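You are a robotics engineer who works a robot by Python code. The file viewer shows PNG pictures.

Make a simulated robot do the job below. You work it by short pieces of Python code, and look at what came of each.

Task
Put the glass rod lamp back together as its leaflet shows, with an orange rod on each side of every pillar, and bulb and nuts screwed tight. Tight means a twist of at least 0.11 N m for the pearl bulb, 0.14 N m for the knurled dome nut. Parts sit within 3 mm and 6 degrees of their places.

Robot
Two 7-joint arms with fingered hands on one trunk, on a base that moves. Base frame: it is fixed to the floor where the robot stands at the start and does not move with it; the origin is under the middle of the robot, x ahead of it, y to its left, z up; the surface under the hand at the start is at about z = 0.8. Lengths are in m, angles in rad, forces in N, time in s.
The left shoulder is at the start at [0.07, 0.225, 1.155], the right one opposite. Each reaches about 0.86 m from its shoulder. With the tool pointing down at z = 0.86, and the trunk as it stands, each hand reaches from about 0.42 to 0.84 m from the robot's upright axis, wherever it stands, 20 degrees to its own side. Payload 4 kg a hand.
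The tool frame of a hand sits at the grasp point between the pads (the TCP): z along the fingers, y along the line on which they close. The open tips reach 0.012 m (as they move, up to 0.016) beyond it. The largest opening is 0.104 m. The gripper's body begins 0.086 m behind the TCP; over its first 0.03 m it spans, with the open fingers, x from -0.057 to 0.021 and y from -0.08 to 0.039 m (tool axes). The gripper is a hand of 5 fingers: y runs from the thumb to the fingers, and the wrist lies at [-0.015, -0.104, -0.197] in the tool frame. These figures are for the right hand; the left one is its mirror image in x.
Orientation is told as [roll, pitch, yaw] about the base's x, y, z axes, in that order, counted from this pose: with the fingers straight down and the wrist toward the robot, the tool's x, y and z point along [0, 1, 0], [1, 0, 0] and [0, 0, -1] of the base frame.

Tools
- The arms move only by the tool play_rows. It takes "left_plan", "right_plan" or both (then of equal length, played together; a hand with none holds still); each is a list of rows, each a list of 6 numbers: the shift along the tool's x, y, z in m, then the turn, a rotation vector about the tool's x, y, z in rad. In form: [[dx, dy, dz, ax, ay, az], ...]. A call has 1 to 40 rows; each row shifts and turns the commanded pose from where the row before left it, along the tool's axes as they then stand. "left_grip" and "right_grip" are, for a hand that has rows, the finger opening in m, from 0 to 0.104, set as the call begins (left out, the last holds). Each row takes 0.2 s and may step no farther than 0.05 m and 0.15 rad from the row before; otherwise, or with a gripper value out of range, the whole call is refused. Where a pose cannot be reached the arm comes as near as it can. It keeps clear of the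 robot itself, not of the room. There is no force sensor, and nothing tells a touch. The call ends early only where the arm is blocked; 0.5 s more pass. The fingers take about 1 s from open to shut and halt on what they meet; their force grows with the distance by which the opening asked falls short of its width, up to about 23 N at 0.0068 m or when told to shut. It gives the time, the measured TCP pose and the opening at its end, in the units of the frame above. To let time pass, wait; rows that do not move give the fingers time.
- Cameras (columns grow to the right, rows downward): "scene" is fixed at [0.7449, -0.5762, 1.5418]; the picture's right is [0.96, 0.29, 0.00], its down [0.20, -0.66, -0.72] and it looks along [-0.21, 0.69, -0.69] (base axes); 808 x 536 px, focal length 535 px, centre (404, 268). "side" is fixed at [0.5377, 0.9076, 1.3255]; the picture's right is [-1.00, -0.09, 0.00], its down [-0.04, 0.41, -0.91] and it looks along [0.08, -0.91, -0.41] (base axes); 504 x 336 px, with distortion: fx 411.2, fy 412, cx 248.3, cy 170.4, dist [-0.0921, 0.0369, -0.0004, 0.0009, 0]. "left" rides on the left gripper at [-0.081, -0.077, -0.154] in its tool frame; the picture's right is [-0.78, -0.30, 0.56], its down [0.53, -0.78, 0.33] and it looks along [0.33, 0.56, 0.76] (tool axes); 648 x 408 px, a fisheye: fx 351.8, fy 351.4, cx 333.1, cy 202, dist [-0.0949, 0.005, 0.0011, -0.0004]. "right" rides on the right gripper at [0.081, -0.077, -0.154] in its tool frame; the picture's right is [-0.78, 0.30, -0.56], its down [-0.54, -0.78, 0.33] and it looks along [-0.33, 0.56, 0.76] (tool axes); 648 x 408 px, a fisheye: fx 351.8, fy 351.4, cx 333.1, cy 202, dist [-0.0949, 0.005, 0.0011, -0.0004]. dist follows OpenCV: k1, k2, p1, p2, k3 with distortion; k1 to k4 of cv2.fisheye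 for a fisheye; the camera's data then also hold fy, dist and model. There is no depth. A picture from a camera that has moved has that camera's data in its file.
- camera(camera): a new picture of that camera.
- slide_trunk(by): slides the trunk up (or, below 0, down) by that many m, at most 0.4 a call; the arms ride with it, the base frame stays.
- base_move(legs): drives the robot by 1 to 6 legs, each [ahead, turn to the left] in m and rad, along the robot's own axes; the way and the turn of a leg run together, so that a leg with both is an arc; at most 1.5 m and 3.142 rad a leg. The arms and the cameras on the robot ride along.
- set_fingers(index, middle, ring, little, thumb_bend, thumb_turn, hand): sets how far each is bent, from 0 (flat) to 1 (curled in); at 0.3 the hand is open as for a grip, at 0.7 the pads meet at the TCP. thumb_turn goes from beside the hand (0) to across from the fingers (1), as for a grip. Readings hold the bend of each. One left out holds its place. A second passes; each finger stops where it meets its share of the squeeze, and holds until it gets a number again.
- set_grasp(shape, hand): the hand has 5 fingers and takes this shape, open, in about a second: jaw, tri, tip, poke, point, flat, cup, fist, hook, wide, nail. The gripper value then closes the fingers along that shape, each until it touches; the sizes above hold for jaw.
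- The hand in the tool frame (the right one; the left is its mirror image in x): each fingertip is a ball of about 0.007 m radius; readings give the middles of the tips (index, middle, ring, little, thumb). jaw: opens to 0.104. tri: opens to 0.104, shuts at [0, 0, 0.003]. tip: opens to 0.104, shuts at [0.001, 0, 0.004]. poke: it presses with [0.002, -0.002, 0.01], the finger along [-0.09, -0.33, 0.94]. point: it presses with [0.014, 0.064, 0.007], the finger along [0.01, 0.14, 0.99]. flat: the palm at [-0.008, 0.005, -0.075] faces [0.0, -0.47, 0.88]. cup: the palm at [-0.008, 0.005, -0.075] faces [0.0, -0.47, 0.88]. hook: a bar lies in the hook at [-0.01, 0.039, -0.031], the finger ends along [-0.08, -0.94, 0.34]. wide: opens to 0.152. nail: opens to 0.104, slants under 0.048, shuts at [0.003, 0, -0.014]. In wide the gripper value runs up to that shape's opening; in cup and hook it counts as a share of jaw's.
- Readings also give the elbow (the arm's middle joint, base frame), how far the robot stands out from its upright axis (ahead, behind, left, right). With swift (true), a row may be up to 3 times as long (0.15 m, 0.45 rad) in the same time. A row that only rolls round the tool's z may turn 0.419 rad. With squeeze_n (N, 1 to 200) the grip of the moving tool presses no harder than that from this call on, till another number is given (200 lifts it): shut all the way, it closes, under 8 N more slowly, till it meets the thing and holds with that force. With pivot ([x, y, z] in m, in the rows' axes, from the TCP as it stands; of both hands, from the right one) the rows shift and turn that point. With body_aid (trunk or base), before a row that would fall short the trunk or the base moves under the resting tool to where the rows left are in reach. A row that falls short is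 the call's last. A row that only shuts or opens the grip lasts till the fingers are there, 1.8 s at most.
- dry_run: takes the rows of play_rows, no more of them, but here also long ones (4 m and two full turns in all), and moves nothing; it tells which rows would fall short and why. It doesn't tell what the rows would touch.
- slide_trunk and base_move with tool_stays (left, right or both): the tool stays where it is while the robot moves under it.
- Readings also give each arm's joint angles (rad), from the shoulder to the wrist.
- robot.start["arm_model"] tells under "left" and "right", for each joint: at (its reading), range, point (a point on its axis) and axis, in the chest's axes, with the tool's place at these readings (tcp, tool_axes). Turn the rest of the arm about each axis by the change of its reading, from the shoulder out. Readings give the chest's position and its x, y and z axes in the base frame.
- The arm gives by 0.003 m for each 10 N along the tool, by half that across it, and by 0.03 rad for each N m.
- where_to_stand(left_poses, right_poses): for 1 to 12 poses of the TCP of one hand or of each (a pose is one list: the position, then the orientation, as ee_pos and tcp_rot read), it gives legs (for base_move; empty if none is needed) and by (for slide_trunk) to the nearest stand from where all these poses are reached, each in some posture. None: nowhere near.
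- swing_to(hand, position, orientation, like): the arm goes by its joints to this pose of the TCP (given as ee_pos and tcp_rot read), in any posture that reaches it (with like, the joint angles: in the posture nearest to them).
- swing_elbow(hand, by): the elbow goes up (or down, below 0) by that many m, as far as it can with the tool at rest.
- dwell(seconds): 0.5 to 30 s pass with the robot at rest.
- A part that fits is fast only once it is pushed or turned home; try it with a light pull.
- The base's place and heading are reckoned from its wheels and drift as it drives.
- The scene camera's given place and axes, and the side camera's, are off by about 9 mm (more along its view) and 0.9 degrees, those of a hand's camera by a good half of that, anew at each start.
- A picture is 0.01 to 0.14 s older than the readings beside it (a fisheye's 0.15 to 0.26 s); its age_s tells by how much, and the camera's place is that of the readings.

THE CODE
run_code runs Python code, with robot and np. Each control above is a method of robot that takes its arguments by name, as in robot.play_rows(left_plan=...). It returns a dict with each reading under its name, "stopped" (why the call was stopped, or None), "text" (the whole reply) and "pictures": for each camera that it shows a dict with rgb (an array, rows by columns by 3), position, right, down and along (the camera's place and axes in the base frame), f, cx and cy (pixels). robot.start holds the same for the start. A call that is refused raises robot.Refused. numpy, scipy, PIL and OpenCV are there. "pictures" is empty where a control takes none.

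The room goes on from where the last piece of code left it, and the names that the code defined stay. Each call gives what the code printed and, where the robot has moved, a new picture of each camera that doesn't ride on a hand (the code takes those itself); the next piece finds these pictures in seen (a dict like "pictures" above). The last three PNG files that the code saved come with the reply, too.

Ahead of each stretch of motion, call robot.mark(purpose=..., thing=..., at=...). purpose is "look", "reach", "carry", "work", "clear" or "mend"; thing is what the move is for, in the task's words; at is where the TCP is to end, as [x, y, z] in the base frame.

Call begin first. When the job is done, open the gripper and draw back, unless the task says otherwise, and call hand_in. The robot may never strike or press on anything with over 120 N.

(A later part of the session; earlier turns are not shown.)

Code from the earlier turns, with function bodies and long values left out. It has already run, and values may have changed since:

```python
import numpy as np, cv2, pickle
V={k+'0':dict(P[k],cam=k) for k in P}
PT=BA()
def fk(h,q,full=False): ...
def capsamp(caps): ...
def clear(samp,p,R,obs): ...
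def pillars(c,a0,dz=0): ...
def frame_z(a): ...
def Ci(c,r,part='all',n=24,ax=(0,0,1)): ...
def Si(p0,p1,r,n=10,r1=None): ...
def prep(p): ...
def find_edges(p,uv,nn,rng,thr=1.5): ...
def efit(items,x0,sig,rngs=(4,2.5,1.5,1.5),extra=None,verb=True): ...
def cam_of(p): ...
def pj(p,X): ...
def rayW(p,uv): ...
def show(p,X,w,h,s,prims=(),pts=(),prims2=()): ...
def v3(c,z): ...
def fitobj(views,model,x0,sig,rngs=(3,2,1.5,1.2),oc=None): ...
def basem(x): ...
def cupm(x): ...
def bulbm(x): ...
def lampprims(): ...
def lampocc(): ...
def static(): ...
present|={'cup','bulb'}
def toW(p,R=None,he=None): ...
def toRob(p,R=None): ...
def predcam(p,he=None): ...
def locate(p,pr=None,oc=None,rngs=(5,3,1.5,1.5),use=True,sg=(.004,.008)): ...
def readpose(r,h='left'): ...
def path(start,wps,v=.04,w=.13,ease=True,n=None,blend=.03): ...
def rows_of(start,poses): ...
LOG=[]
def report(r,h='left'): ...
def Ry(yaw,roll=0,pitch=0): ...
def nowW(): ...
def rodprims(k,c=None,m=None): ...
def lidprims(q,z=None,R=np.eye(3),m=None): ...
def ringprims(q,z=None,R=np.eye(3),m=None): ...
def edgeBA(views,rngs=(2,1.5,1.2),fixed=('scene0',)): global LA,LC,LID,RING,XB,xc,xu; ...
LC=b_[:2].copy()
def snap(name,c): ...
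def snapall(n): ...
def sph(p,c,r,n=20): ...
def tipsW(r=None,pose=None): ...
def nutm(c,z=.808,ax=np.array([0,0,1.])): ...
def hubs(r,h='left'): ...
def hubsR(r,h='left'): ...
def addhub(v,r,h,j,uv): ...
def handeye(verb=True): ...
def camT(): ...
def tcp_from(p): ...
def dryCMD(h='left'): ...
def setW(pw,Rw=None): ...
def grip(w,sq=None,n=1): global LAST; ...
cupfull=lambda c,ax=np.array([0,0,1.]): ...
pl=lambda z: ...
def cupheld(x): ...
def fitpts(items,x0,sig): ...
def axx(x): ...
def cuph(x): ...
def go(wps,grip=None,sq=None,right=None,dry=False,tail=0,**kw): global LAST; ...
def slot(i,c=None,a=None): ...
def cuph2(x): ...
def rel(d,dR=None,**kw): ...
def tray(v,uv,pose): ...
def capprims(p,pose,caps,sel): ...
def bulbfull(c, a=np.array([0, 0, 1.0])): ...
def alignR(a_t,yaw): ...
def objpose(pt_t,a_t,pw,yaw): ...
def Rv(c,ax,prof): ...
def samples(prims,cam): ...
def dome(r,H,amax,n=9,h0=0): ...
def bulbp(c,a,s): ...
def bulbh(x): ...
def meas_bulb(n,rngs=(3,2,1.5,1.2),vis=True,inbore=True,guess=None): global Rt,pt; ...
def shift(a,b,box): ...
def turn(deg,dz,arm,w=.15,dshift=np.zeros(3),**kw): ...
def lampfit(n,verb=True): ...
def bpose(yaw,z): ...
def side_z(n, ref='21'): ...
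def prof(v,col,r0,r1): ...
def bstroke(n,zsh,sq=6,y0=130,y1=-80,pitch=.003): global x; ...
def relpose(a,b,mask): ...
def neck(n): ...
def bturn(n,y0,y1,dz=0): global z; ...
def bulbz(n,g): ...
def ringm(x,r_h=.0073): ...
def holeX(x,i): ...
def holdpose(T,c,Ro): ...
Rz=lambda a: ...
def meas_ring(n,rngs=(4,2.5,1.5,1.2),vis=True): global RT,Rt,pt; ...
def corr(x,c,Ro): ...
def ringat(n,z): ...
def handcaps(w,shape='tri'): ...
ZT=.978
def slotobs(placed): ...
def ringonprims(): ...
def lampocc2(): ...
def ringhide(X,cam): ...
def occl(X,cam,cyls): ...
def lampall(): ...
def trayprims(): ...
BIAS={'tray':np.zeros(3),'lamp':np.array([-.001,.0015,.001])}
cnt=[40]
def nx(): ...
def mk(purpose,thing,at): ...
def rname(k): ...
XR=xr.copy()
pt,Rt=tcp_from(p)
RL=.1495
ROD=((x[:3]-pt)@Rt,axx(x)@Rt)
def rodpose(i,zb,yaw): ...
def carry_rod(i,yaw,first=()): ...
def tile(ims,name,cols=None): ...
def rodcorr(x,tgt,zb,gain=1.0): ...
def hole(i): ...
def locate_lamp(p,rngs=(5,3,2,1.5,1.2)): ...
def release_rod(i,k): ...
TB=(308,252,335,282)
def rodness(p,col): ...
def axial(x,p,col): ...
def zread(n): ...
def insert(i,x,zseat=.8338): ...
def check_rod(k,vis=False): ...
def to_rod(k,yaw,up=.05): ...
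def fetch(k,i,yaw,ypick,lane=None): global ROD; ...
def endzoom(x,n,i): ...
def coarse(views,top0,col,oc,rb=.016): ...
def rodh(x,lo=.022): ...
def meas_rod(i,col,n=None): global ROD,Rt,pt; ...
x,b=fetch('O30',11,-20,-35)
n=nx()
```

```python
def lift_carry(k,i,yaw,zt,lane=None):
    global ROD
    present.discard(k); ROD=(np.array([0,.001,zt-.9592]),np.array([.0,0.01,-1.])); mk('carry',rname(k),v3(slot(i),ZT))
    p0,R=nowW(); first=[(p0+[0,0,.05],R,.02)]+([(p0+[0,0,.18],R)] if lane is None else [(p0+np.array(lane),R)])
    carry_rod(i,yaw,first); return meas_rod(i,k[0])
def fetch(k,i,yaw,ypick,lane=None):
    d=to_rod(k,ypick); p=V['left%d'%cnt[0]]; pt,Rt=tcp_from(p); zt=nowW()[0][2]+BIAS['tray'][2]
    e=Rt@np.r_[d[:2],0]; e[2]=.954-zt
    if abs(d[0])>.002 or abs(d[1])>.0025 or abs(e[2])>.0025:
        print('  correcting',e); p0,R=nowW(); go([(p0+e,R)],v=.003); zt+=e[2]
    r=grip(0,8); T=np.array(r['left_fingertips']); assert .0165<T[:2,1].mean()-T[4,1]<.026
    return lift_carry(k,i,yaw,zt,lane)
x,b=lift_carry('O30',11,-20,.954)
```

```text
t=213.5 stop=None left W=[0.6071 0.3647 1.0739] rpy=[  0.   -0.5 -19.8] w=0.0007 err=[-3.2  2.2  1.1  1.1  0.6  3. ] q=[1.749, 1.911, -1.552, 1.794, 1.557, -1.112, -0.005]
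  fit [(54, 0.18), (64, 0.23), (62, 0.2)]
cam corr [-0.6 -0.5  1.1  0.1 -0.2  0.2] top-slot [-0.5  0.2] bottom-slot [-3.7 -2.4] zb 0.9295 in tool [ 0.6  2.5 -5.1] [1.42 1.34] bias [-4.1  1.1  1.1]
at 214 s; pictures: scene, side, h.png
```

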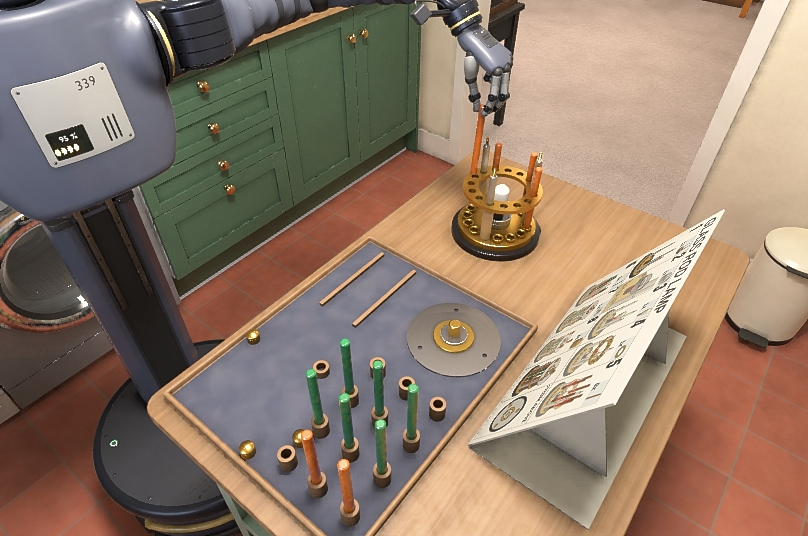

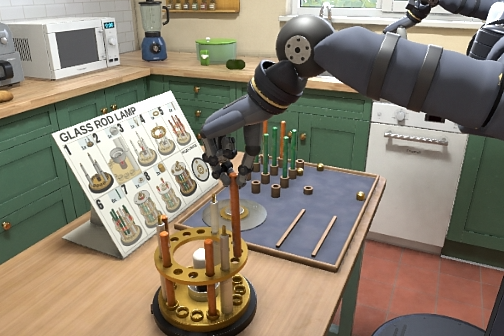

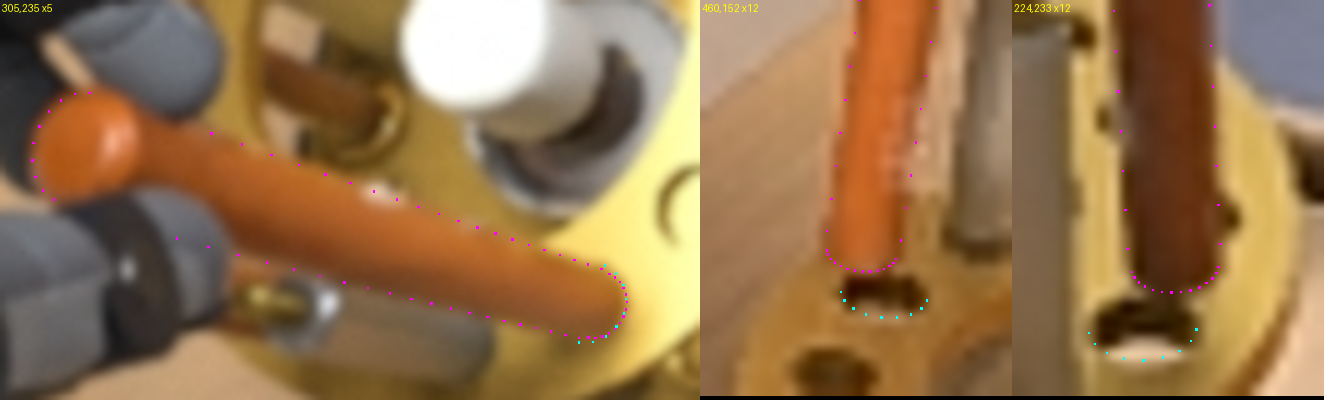

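```python
s=insert(11,x,.8345); assert s is not None and np.abs(s[0]).max()<1.3
release_rod(11,'O30')
x,b=fetch('O31',1,-72,-55)
```

```text
dz 0.0006
t=215.1 stop=None left W=[0.6092 0.3637 1.0538] rpy=[  1.4  -1.6 -19.8] w=0.0007 err=[-2.3  1.4  0.9  0.2 -3.5  3.4] q=[1.724, 1.925, -1.6, 1.822, 1.517, -1.021, 0.009]
slip at ring (array([0.29, 0.1 ]), 0.985)
top-slot [ 1.7 -0.9] zb 0.9091
t=217.0 stop=None left W=[0.6082 0.3643 0.9791] rpy=[  1.4  -1.6 -19.8] w=0.0007 err=[-2.3  1.4  0.8 -0.7 -3.1  3.4] q=[1.625, 1.92, -1.787, 1.808, 1.477, -0.742, 0.017]
slip at cup (array([0.33, 0.21]), 0.95)
t=218.5 stop=None left W=[0.608  0.3641 0.9796] rpy=[  1.5  -1.7 -19.9] w=0.03 err=[-2.5  1.2  1.3  1.4 -6.1  2.4] q=[1.627, 1.92, -1.787, 1.808, 1.477, -0.744, 0.017]
  tips [[-0.0097, 0.0221, 0.0037], [0.0076, 0.0227, 0.0039], [0.0248, -0.007, -0.0566], [0.036, -0.0087, -0.0633], [0.0006, -0.0227, 0.003]] [0.58, 0.58, 0.96, 0.97, 0.58, 1.0]
t=223.3 stop=None left W=[ 0.5349 -0.2955  0.955 ] rpy=[  0.3  -0.3 -54.8] w=0.03 err=[-1.6  2.5  2.  -1.4 -7.   3.8] q=[1.487, 0.316, -1.705, 1.466, 1.019, -0.925, 0.862]
  fit [(72, 0.2)]
O31 rod in tool [1.5 2.8] TCP z 0.9552 0.9551 bias [-2.7  1.5  2.2]
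  correcting [ 0.0029 -0.0014 -0.0011]
t=224.1 stop=None left W=[ 0.5371 -0.2976  0.9534] rpy=[  0.3  -0.3 -54.9] w=0.03 err=[-2.2  1.8  1.5 -1.4 -7.   1.8] q=[1.484, 0.309, -1.703, 1.445, 1.026, -0.92, 0.848]
t=225.4 stop=None left W=[ 0.5373 -0.2975  0.9535] rpy=[  0.3  -0.3 -54.8] w=0.0042 err=[-2.   1.9  1.6 -1.4 -7.   3.8] q=[1.484, 0.309, -1.703, 1.445, 1.026, -0.92, 0.848]
  tips [[-0.0088, 0.0079, 0.0043], [0.009, 0.0061, 0.0042], [0.0245, -0.0072, -0.0566], [0.0356, -0.0094, -0.0623], [-0.0007, -0.0163, 0.0044]] [0.69, 0.7, 0.95, 0.97, 0.66, 1.0]
t=230.5 stop=None left W=[0.6817 0.2808 1.0751] rpy=[  0.2  -0.4 -71.9] w=0.0021 err=[-2.6  0.9  2.3  3.6 -2.   1.5] q=[1.524, 1.44, -1.389, 1.211, 2.077, -1.354, -1.056]
  fit [(43, 0.12), (60, 0.2), (56, 0.24)]
cam corr [ 0.3  0.6  3.4 -0.1 -0.8  0.7] top-slot [-1.1  0.4] bottom-slot [-4.6  8.7] zb 0.9298 in tool [ 0.  -0.  -1.4] [0.4  3.82] bias [-2.8  0.4  4.8]
at 231 s; pictures: scene, side, i.png, h.png
```

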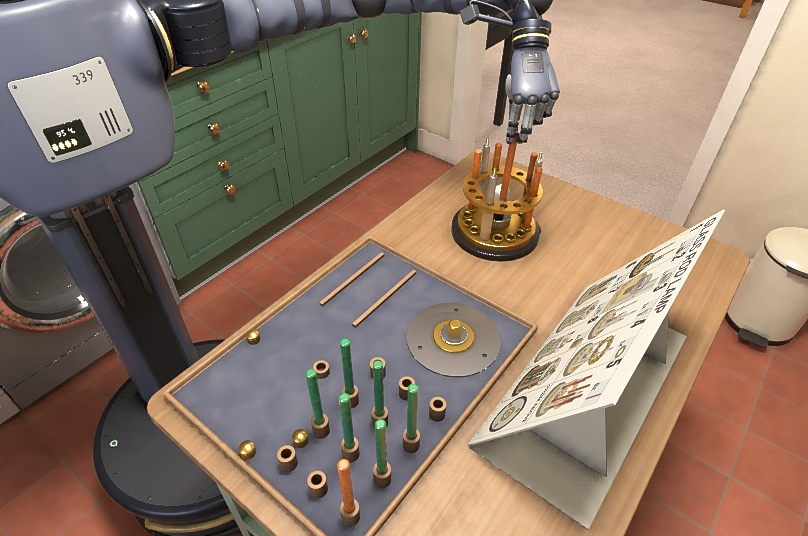

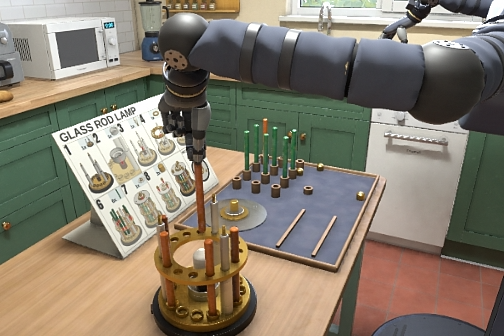

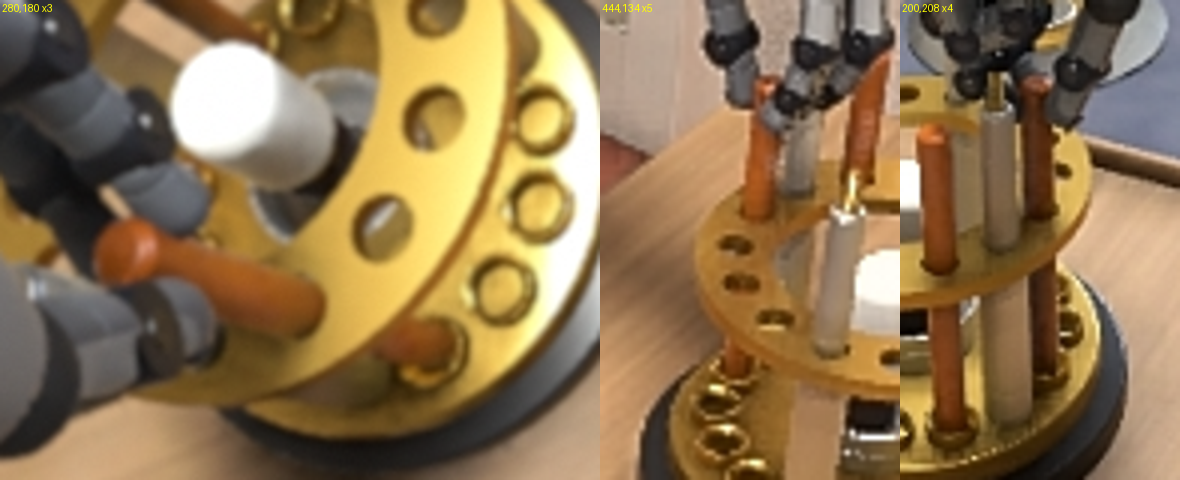

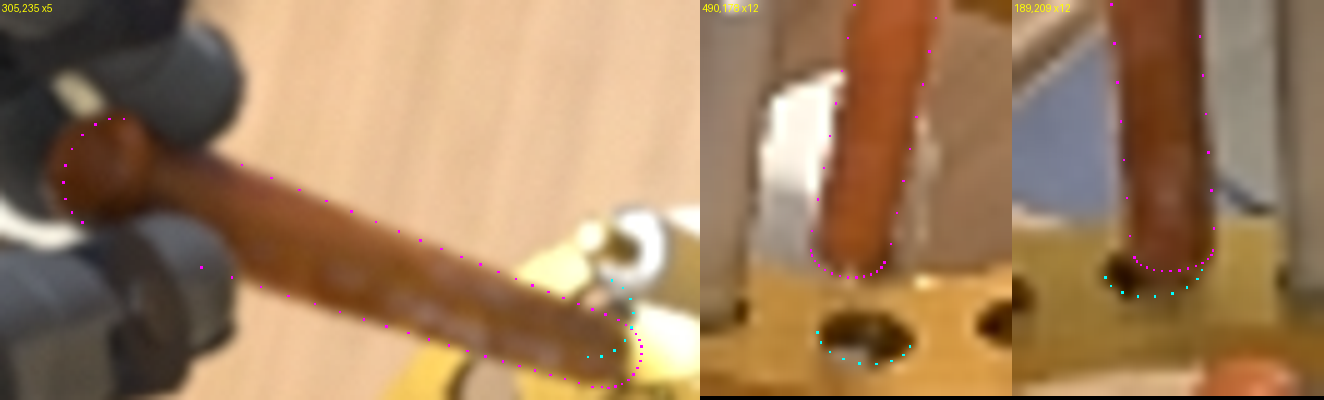

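```python
import inspect
print(x,b,cnt)
```

```text
[ 0.6815  0.2804  1.079   0.0232 -0.0554] [0.678  0.2886 0.9298] [60]
at 231 s; pictures: none, as the robot has not moved
```

```python
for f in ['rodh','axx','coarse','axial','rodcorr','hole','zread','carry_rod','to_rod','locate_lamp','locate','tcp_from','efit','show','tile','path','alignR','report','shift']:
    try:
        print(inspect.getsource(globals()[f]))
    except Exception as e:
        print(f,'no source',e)
n=str(cnt[0]); endzoom(x,n,1)
from PIL import Image
Image.fromarray(V['left'+n]['rgb']).resize((1296,816),Image.LANCZOS).save('l.png')
Image.fromarray(V['scene'+n]['rgb']).resize((1616,1072),Image.LANCZOS).save('s.png')
```

```text
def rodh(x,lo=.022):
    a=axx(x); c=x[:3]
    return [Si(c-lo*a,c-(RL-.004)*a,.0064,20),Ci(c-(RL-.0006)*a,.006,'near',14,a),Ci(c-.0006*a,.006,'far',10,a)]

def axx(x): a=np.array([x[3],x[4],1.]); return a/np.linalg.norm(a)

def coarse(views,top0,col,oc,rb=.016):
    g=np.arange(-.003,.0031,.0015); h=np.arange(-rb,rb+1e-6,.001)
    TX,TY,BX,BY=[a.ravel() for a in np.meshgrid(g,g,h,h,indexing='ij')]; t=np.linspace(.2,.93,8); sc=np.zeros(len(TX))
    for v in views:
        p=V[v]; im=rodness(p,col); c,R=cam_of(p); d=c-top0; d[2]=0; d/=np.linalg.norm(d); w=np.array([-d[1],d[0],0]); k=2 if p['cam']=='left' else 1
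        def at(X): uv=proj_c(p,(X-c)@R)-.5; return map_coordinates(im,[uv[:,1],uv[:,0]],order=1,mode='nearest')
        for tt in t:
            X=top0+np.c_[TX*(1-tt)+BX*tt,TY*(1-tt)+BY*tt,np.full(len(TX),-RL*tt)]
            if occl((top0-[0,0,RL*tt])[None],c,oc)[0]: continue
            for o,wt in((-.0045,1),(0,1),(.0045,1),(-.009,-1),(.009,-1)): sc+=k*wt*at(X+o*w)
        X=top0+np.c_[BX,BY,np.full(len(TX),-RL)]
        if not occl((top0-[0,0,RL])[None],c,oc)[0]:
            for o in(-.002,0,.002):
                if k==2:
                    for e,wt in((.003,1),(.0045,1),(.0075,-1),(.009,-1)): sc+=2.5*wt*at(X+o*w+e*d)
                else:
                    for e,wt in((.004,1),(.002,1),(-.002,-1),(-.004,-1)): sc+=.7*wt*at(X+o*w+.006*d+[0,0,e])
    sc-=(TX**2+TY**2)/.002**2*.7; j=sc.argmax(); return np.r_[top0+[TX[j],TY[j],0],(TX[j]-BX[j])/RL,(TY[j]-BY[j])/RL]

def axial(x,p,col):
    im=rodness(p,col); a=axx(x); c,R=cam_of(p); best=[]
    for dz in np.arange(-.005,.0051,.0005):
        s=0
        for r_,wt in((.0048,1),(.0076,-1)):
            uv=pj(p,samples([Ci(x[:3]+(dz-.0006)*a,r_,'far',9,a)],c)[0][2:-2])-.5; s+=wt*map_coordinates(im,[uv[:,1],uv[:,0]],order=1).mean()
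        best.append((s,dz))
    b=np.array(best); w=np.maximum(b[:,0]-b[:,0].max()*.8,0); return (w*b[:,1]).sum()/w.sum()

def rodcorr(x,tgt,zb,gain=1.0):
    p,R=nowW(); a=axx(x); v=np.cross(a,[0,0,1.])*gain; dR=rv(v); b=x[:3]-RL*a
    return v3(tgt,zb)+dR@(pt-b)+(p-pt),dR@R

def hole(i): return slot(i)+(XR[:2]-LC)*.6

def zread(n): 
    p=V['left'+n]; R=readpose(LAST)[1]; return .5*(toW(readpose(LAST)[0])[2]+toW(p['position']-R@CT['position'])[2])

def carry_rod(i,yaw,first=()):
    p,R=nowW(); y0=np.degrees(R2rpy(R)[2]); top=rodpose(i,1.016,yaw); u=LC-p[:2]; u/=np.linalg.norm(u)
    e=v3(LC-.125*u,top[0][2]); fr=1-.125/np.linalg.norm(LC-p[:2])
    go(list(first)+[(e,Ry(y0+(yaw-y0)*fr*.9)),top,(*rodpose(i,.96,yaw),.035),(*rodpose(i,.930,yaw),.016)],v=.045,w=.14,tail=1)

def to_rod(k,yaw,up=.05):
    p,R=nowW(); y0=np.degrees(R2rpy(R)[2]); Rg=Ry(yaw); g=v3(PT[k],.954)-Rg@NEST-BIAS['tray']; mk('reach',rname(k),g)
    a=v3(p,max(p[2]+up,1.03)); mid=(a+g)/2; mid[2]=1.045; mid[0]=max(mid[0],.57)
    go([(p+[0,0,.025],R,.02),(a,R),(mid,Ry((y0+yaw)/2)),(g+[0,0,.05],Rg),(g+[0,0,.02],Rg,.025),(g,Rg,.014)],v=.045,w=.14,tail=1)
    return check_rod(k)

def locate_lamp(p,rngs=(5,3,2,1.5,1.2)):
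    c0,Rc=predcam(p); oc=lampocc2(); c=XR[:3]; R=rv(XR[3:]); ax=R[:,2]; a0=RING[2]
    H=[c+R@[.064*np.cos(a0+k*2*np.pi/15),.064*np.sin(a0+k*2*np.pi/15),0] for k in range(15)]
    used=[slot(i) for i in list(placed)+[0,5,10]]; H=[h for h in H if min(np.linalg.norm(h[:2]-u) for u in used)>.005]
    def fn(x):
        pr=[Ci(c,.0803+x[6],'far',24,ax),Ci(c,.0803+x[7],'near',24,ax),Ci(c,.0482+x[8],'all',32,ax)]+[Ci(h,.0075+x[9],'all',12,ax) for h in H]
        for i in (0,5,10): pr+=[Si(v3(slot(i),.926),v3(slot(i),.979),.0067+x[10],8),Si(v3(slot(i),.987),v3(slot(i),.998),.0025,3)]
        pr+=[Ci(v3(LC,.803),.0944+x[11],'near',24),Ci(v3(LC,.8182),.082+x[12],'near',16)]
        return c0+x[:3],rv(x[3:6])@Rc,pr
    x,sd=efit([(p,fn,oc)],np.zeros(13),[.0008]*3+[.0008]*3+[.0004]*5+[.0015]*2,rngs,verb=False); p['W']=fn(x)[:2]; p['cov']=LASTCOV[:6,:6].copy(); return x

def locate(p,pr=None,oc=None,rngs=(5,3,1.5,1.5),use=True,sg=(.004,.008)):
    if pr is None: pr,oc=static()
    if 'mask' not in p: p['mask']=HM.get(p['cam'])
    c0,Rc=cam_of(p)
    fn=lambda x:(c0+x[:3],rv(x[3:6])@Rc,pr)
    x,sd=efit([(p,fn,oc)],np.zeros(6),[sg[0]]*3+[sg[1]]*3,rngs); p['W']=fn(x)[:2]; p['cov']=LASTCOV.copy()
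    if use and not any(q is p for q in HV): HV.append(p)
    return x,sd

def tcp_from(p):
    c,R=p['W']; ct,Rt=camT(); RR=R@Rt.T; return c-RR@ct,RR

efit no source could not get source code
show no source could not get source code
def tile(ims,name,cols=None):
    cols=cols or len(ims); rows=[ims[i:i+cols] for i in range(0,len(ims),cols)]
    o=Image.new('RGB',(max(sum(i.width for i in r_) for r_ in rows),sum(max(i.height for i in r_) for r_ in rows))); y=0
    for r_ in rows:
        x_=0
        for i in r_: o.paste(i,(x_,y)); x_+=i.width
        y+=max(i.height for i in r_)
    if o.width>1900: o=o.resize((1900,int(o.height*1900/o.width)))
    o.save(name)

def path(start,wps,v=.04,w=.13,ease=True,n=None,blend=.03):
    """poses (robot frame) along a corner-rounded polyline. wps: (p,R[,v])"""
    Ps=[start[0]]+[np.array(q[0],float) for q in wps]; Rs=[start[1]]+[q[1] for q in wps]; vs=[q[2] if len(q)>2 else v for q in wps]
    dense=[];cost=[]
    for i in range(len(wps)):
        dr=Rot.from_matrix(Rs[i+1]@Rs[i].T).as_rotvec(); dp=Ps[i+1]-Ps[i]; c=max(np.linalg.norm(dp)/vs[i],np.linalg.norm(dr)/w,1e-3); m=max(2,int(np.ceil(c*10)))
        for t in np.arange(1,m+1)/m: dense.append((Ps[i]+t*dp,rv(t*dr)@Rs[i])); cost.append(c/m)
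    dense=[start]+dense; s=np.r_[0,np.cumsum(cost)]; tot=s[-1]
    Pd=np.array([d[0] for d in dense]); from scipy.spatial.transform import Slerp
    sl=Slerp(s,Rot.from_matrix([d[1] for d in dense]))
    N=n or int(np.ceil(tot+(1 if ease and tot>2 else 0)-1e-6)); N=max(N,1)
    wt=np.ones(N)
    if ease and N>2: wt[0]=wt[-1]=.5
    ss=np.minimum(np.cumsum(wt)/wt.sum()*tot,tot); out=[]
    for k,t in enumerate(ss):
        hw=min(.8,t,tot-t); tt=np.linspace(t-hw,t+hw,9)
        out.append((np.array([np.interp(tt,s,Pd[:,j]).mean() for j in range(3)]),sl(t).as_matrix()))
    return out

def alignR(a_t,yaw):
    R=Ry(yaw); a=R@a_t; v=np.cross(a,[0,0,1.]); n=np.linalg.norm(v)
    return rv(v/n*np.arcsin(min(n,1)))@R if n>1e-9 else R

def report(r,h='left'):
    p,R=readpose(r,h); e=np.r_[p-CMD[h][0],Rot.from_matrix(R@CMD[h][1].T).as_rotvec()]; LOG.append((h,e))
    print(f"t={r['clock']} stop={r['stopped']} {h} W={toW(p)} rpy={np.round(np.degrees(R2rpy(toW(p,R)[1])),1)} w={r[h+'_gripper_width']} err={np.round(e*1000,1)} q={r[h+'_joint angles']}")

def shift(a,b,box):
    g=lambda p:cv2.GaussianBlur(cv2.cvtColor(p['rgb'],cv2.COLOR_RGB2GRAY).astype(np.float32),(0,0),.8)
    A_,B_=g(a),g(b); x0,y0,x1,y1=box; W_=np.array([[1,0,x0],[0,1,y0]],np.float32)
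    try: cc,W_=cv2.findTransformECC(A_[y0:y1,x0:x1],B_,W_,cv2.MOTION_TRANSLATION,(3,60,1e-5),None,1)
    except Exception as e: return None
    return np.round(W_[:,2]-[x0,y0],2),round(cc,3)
at 231 s; pictures: e.png, l.png, s.png
```

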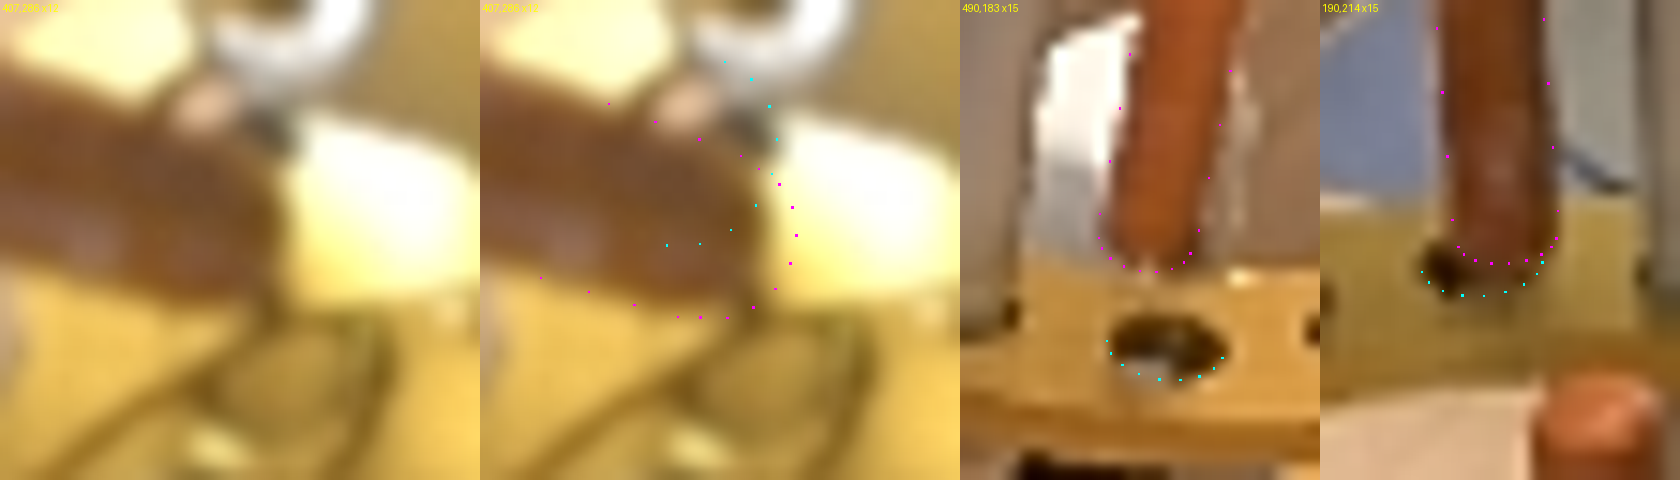

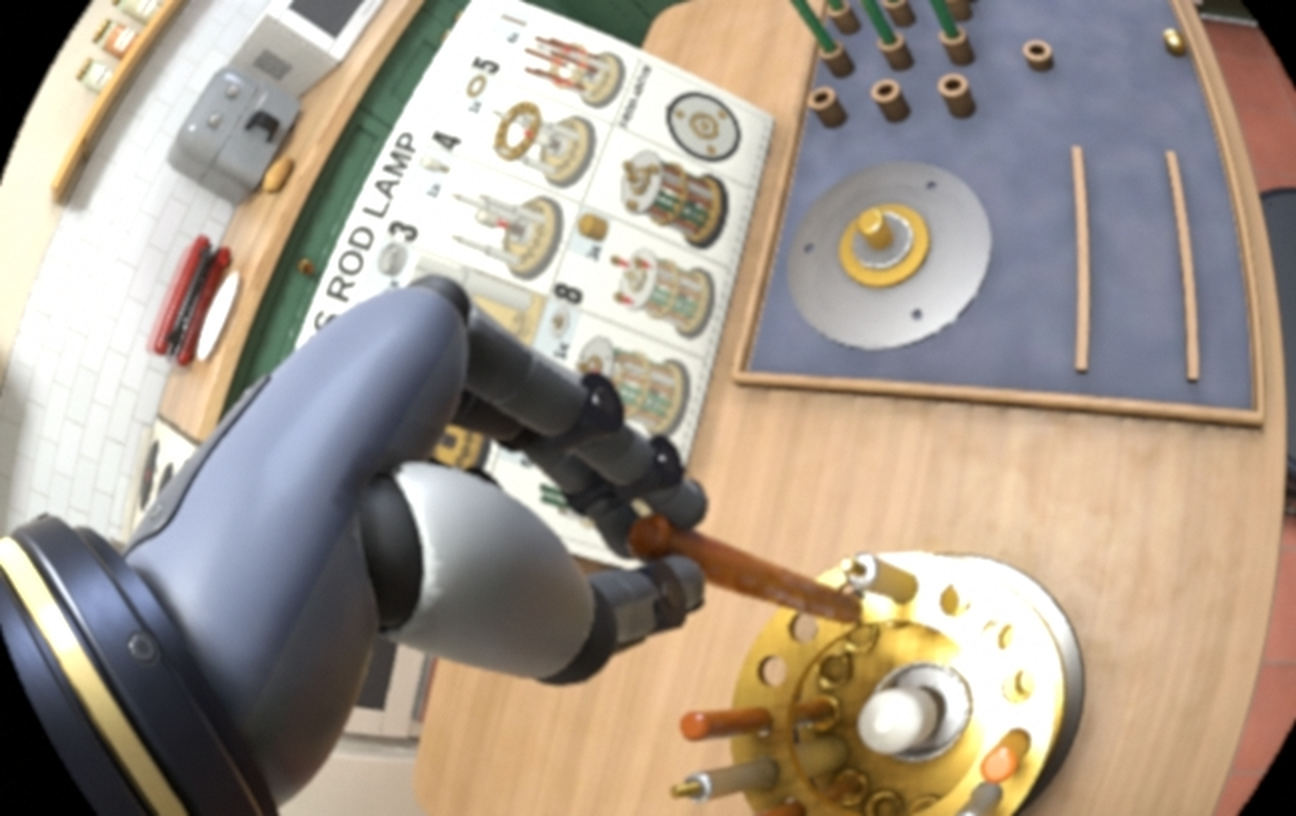

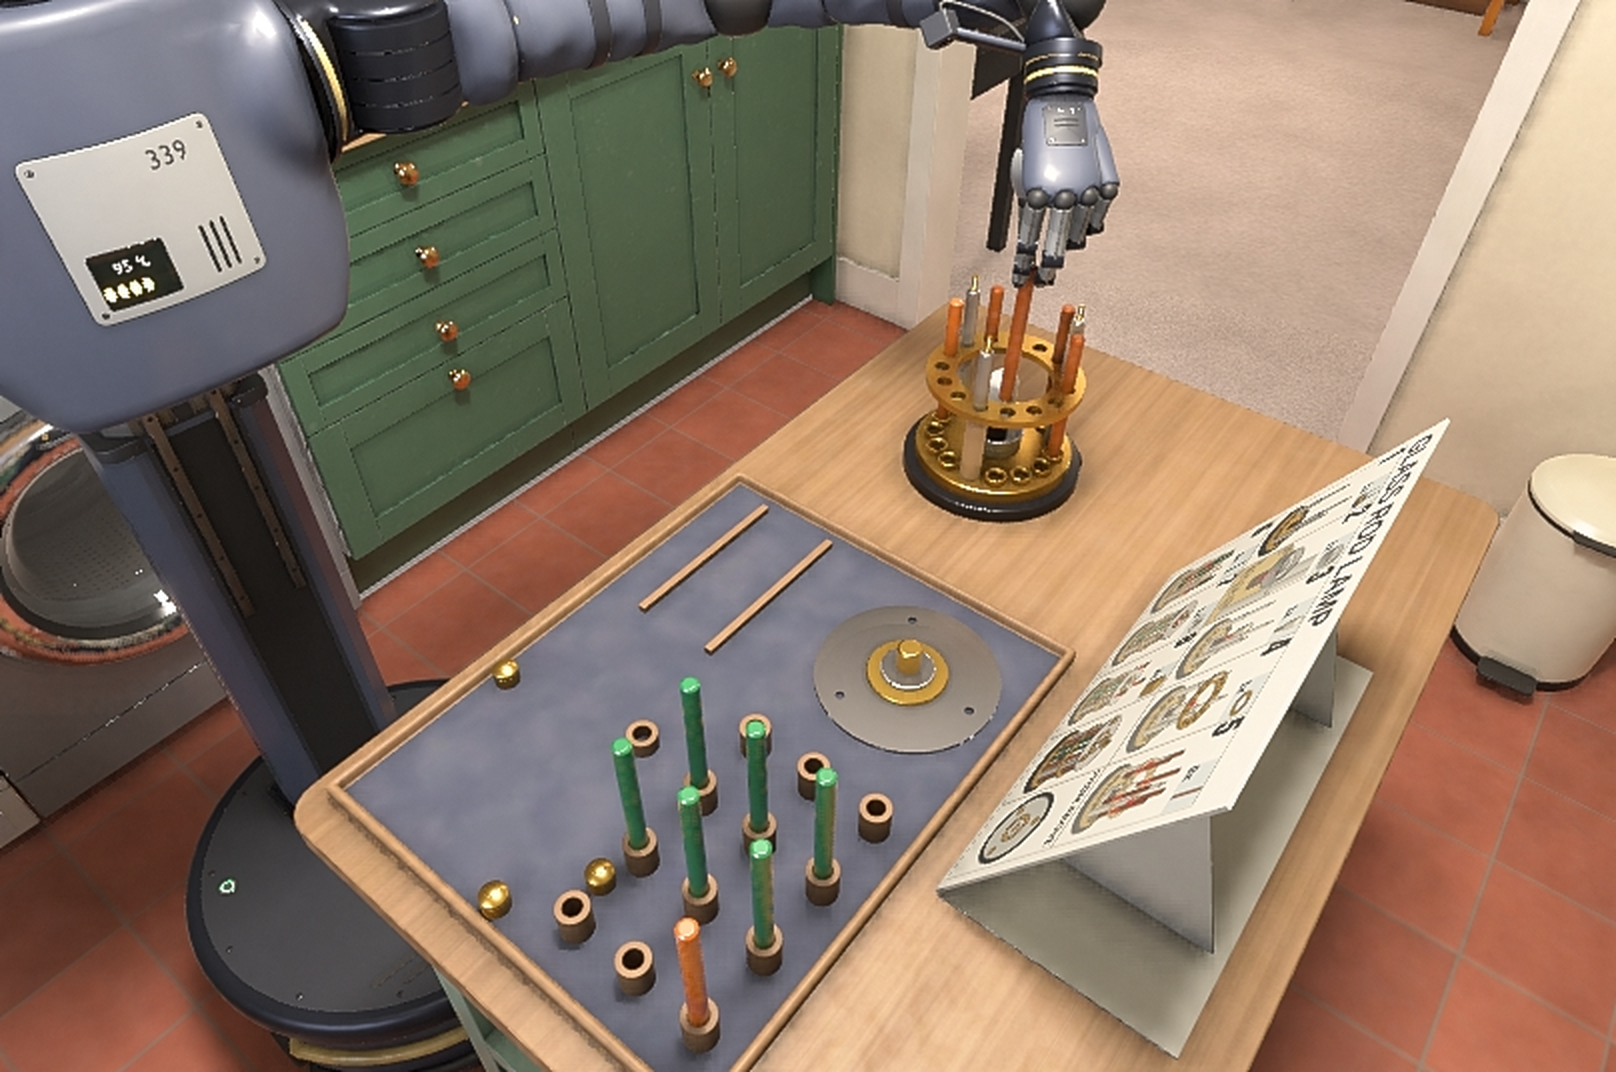

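```python
mk('carry',rname('O31'),v3(slot(1),ZT))
n0=str(cnt[0]); dz=(pt[2]-zread(n0))*.7; print(dz)
go([(*rodcorr(x,hole(1),.9275+dz),.004)],tail=1)
x,b=meas_rod(1,'O'); endzoom(x,str(cnt[0]),1)
```

```text
0.002222713046432623
t=231.1 stop=None left W=[0.6828 0.2815 1.0747] rpy=[  0.5  -3.9 -72. ] w=0.0021 err=[-3.1  2.2  1.7  2.7 -3.3 -0. ] q=[1.499, 1.457, -1.386, 1.208, 2.145, -1.314, -1.103]
  fit [(48, 0.3), (57, 0.19), (54, 0.27)]
cam corr [-2.1  3.7  0.   1.5  0.6  0.1] top-slot [0.1 2.2] bottom-slot [1.2 3. ] zb 0.924 in tool [2.1 1.9 1.1] [0.02 4.1 ] bias [-5.9  4.   1.4]
at 231 s; pictures: scene, side, h.png, e.png
```

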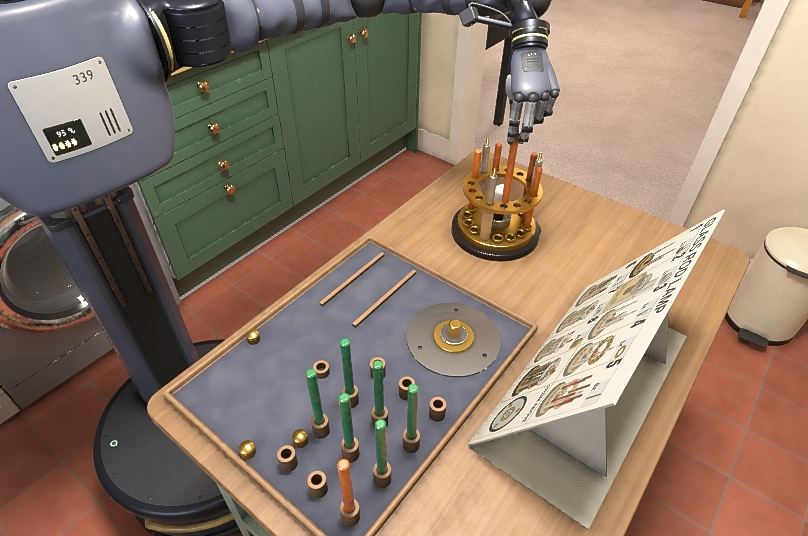

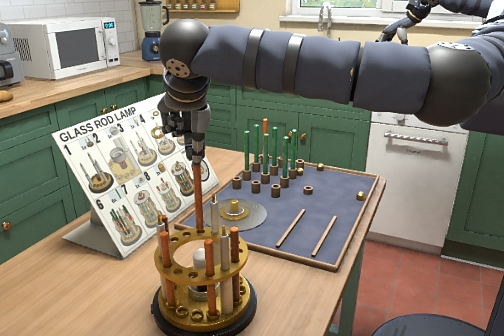

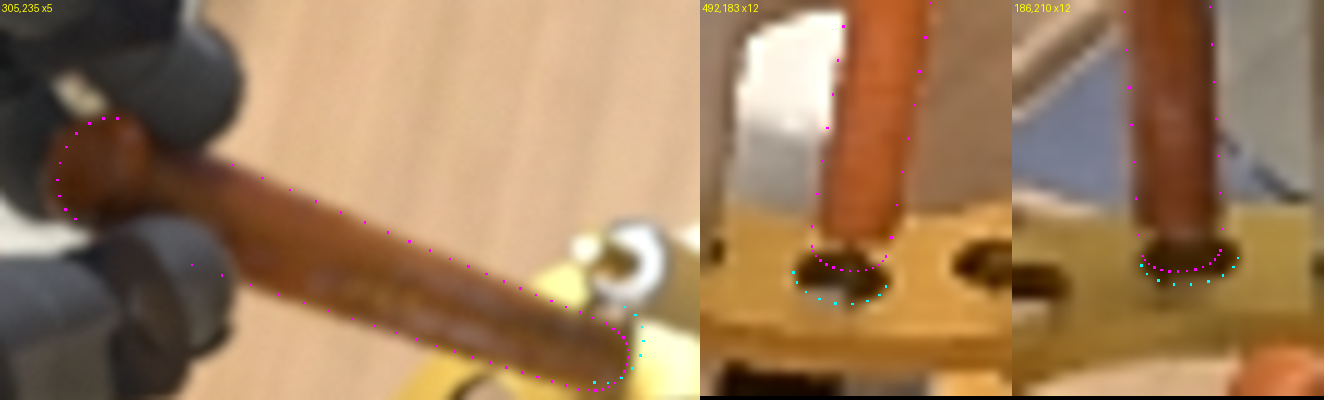

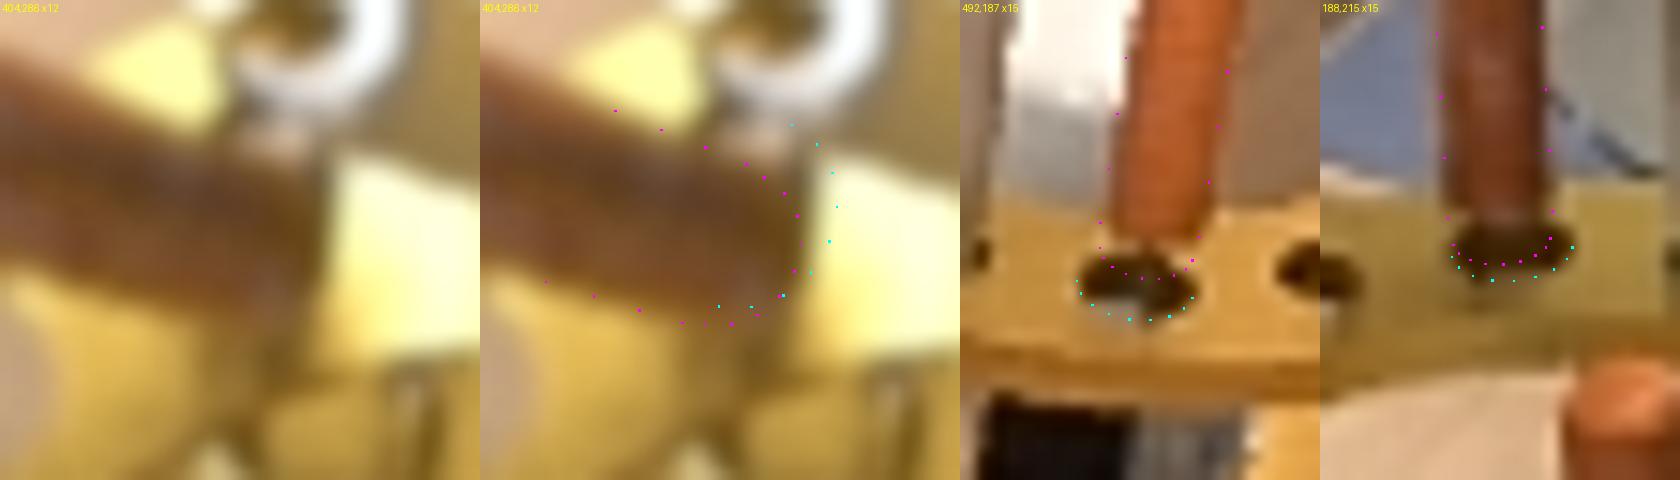

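```python
n=str(cnt[0]); oc=lampocc2(); vs=['tmp','scene'+n,'side'+n]
for dz0 in (.002,.003,.004):
    x0=x.copy(); x0[2]+=dz0
    x2,sd=fitobj(vs,rodh,x0,[.001,.001,.001]+[.01]*2,rngs=(2,1.5,1.2),oc=oc)
    b2=x2[:3]-RL*axx(x2); print(np.round(1000*(x2[:2]-slot(1)),1),np.round(1000*(b2[:2]-slot(1)),1),b2[2],np.round(1000*(x2[:3]-pt)@Rt,1),np.round(sd*1000,2))
pr=rodh(x2); i=1; h=[Ci(v3(slot(i)+XR[:2]-LC,XR[2]),.0075,'near',9)]
tile([show(V['tmp'],(375,275),140,80,5,pr,prims2=h),show(V['scene'+n],b+[0,0,.01],26,33,12,pr,prims2=h),show(V['side'+n],b+[0,0,.01],26,33,12,pr,prims2=h)],'h.png')
print(np.round(1000*(hole(1)-slot(1)),1), zread(n), pt)
```

```text
fit [(53, 0.24), (62, 0.27), (46, 0.27)]
[0.2 2.2] [1.4 2.9] 0.9259346568181225 [ 2.2  2.  -0.8] [0.21 0.16 0.25 2.22 1.77]
  fit [(52, 0.23), (61, 0.2), (53, 0.22)]
[-0.8  3. ] [1.8 2.6] 0.9276180027425889 [ 1.5  1.1 -2.5] [0.18 0.14 0.2  1.82 1.48]
  fit [(44, 0.24), (61, 0.17), (56, 0.23)]
[-0.4  2.4] [1.6 2.8] 0.9289027077279168 [ 1.7  1.9 -3.8] [0.24 0.22 0.25 2.28 2.05]
[ 0.5 -0.1] 1.0742964599992288 [0.68   0.2833 1.0745]
at 231 s; pictures: h.png
```

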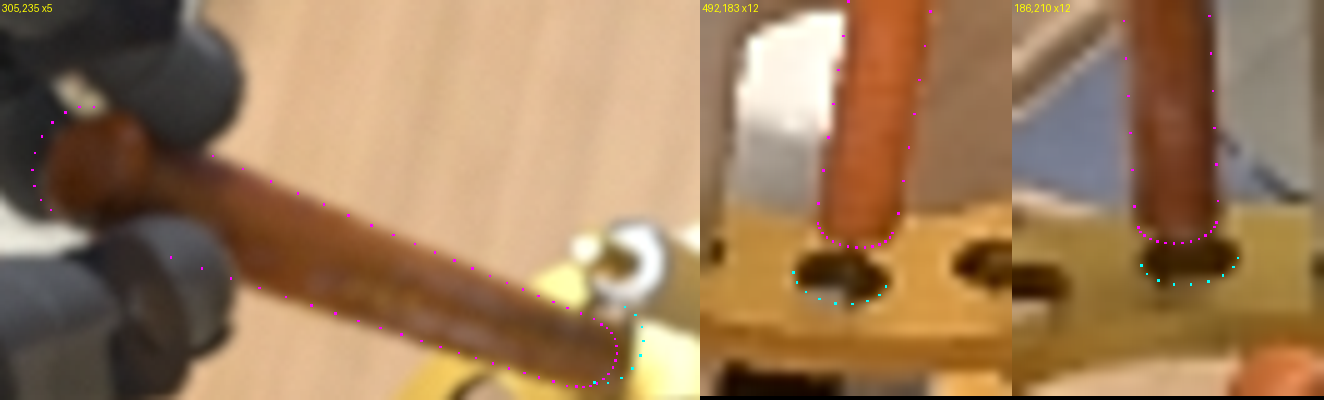

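```python
nold=str(cnt[0]); n=nx(); snapall(n)
print(shift(V['left'+nold],V['left'+n],(440,270,560,400)), shift(V['left'+nold],V['left'+n],TB))
print(shift(V['scene'+nold],V['scene'+n],(500,90,540,150)))
print([ (h,np.round(e*1000,1)) for h,e in LOG[-12:]])
print(V['left'+n]['position']-V['left'+nold]['position'])
```

```text
(array([-0., -0.]), 1.0) (array([-0.  ,  0.01]), 1.0)
(array([-0.,  0.]), 1.0)
[('left', array([-1. ,  2. ,  0.4, -3.7, -6.2, -1.2])), ('left', array([-0.1, -0.1,  2. , -5.6, -6. ,  0.7])), ('left', array([-0.2, -0.4,  2. , -5.6, -6. ,  0.7])), ('left', array([-3.2,  2.2,  1.1,  1.1,  0.6,  3. ])), ('left', array([-2.3,  1.4,  0.9,  0.2, -3.5,  3.4])), ('left', array([-2.3,  1.4,  0.8, -0.7, -3.1,  3.4])), ('left', array([-2.5,  1.2,  1.3,  1.4, -6.1,  2.4])), ('left', array([-1.6,  2.5,  2. , -1.4, -7. ,  3.8])), ('left', array([-2.2,  1.8,  1.5, -1.4, -7. ,  1.8])), ('left', array([-2. ,  1.9,  1.6, -1.4, -7. ,  3.8])), ('left', array([-2.6,  0.9,  2.3,  3.6, -2. ,  1.5])), ('left', array([-3.1,  2.2,  1.7,  2.7, -3.3, -0. ]))]
[0. 0. 0.]
at 231 s; pictures: none, as the robot has not moved
```

```python
x=x2.copy(); x[0]-=.0002; x[1]-=.0002
ROD=((x[:3]-pt)@Rt,axx(x)@Rt)
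s=insert(1,x)
```

```text
dz 0.0001
t=232.3 stop=None left W=[0.6844 0.2787 1.0552] rpy=[ -0.5  -4.  -72. ] w=0.0021 err=[-2.5  1.6  1.8 -0.8 -1.5 -0.2] q=[1.456, 1.443, -1.4, 1.185, 2.176, -1.286, -1.133]
slip at ring (array([0.11, 0.41]), 0.97)
top-slot [ 4.1 -3.6] zb 0.9089
t=234.4 stop=None left W=[0.6842 0.2802 0.9795] rpy=[ -0.5  -4.  -71.9] w=0.0021 err=[-1.7  2.1  1.3 -0.8 -1.5  0.8] q=[1.285, 1.433, -1.443, 1.169, 2.288, -1.127, -1.276]
slip at cup (array([-0.23,  0.26]), 0.976)
at 234 s; pictures: scene, side, i.png
```

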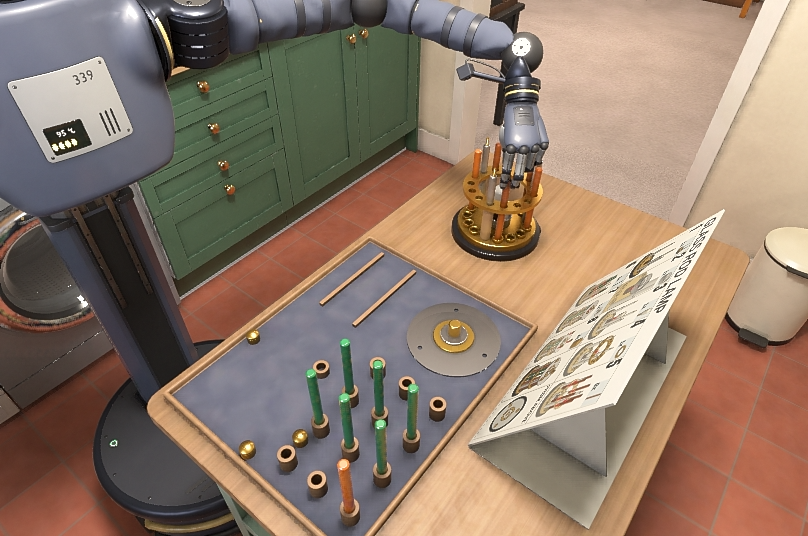

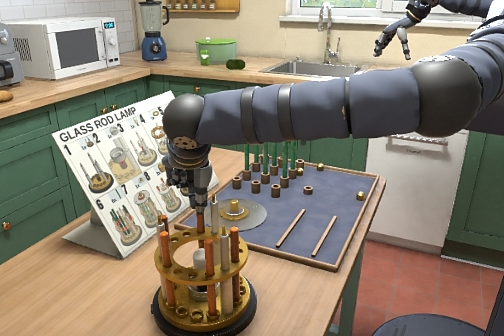

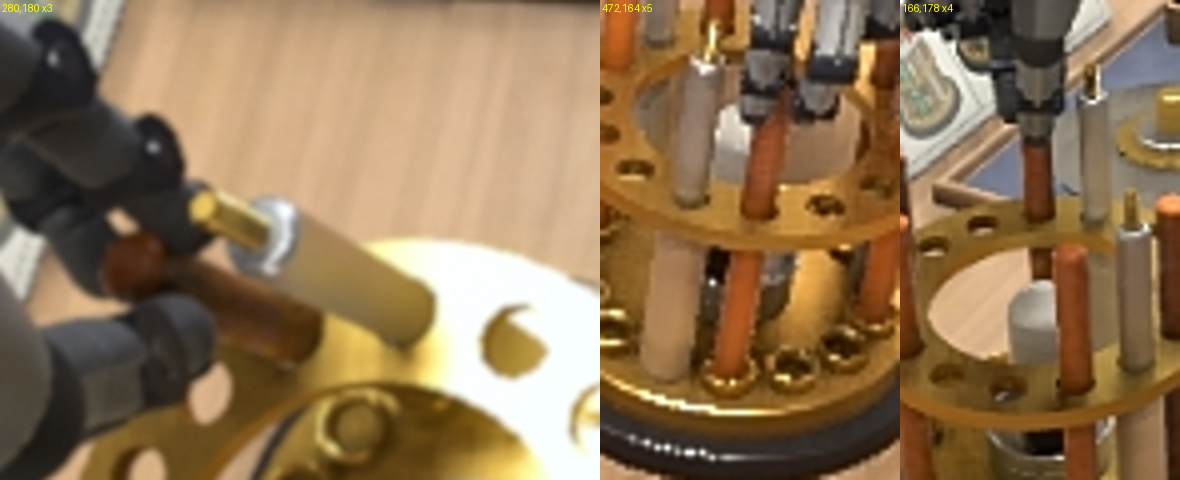

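```python
assert np.abs(s[0]).max()<1.3
print({k:np.round(v,4) for k,v in PT.items() if k in present},present)
release_rod(1,'O31')
x,b=fetch('O32',14,72,-20)
```

```text
{'G10': array([ 0.5276, -0.153 ,  0.9567]), 'G11': array([ 0.5838, -0.1746,  0.9568]), 'G12': array([ 0.6397, -0.1961,  0.9563]), 'G20': array([ 0.5037, -0.2148,  0.957 ]), 'G21': array([ 0.5599, -0.2363,  0.9568]), 'G22': array([ 0.6162, -0.2581,  0.9566]), 'O32': array([ 0.5924, -0.3198,  0.9567])} {'G22', 'O32', 'G21', 'G12', 'lid', 'G20', 'G10', 'ringon', 'G11'}
t=236.1 stop=None left W=[0.6842 0.2801 0.9798] rpy=[ -0.5  -4.  -71.9] w=0.0289 err=[-1.7  2.   1.6 -0.8 -1.5  0.8] q=[1.285, 1.433, -1.443, 1.169, 2.288, -1.129, -1.276]
  tips [[-0.009, 0.0221, 0.0041], [0.0089, 0.0227, 0.0045], [0.024, -0.006, -0.0562], [0.0364, -0.0081, -0.0628], [0.0001, -0.0229, 0.0031]] [0.58, 0.58, 0.95, 0.97, 0.59, 1.0]
t=240.4 stop=None left W=[ 0.594  -0.3202  0.9522] rpy=[ -0.1  -0.  -20.3] w=0.0289 err=[-1.   1.1  0.4 -2.1  0.7 -5. ] q=[1.463, 0.089, -1.665, 1.112, 0.892, -1.199, 1.304]
  fit [(78, 0.16)]
O32 rod in tool [ 1.2 -1.4] TCP z 0.9526 0.9519 bias [-1.6  0.3  0. ]
t=241.7 stop=None left W=[ 0.5943 -0.3198  0.9517] rpy=[  0.    0.1 -19.8] w=0.006 err=[-0.7  1.5 -0.1  1.1  0.6  4. ] q=[1.461, 0.087, -1.665, 1.11, 0.89, -1.204, 1.311]
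  tips [[-0.0086, 0.0084, 0.0039], [0.009, 0.0097, 0.004], [0.0252, -0.0074, -0.0567], [0.0347, -0.0081, -0.0627], [-0.0005, -0.0122, 0.0027]] [0.69, 0.69, 0.96, 0.97, 0.66, 1.0]
t=247.1 stop=None left W=[0.6329 0.2917 1.0732] rpy=[ 0.1 -0.7 71.8] w=0.0041 err=[-0.6  2.2  2.5  3.3  0.9 -2.7] q=[2.227, 1.33, -2.225, 1.805, 1.14, -1.868, 2.061]
code81:9: RuntimeWarning: invalid value encountered in scalar divide
  b=np.array(best); w=np.maximum(b[:,0]-b[:,0].max()*.8,0); return (w*b[:,1]).sum()/w.sum()
Traceback (most recent call last):
  File "code89", line 13, in fetch
    return lift_carry(k,i,yaw,zt,lane)
  File "code89", line 6, in lift_carry
    carry_rod(i,yaw,first); return meas_rod(i,k[0])
                                   ~~~~~~~~^^^^^^^^
  File "code85", line 30, in meas_rod
    x,sd=fitobj(vs,rodh,x0,[.001,.001,.001]+[.01]*2,rngs=(2.5,1.5,1.2),oc=oc)
         ~~~~~~^^^^^^^^^^^^^^^^^^^^^^^^^^^^^^^^^^^^^^^^^^^^^^^^^^^^^^^^^^^^^^
  File "code16", line 8, in fitobj
    return efit(items,x0,sig,rngs)
ValueError: Initial guess is outside of provided bounds
at 247 s; pictures: scene, side
```

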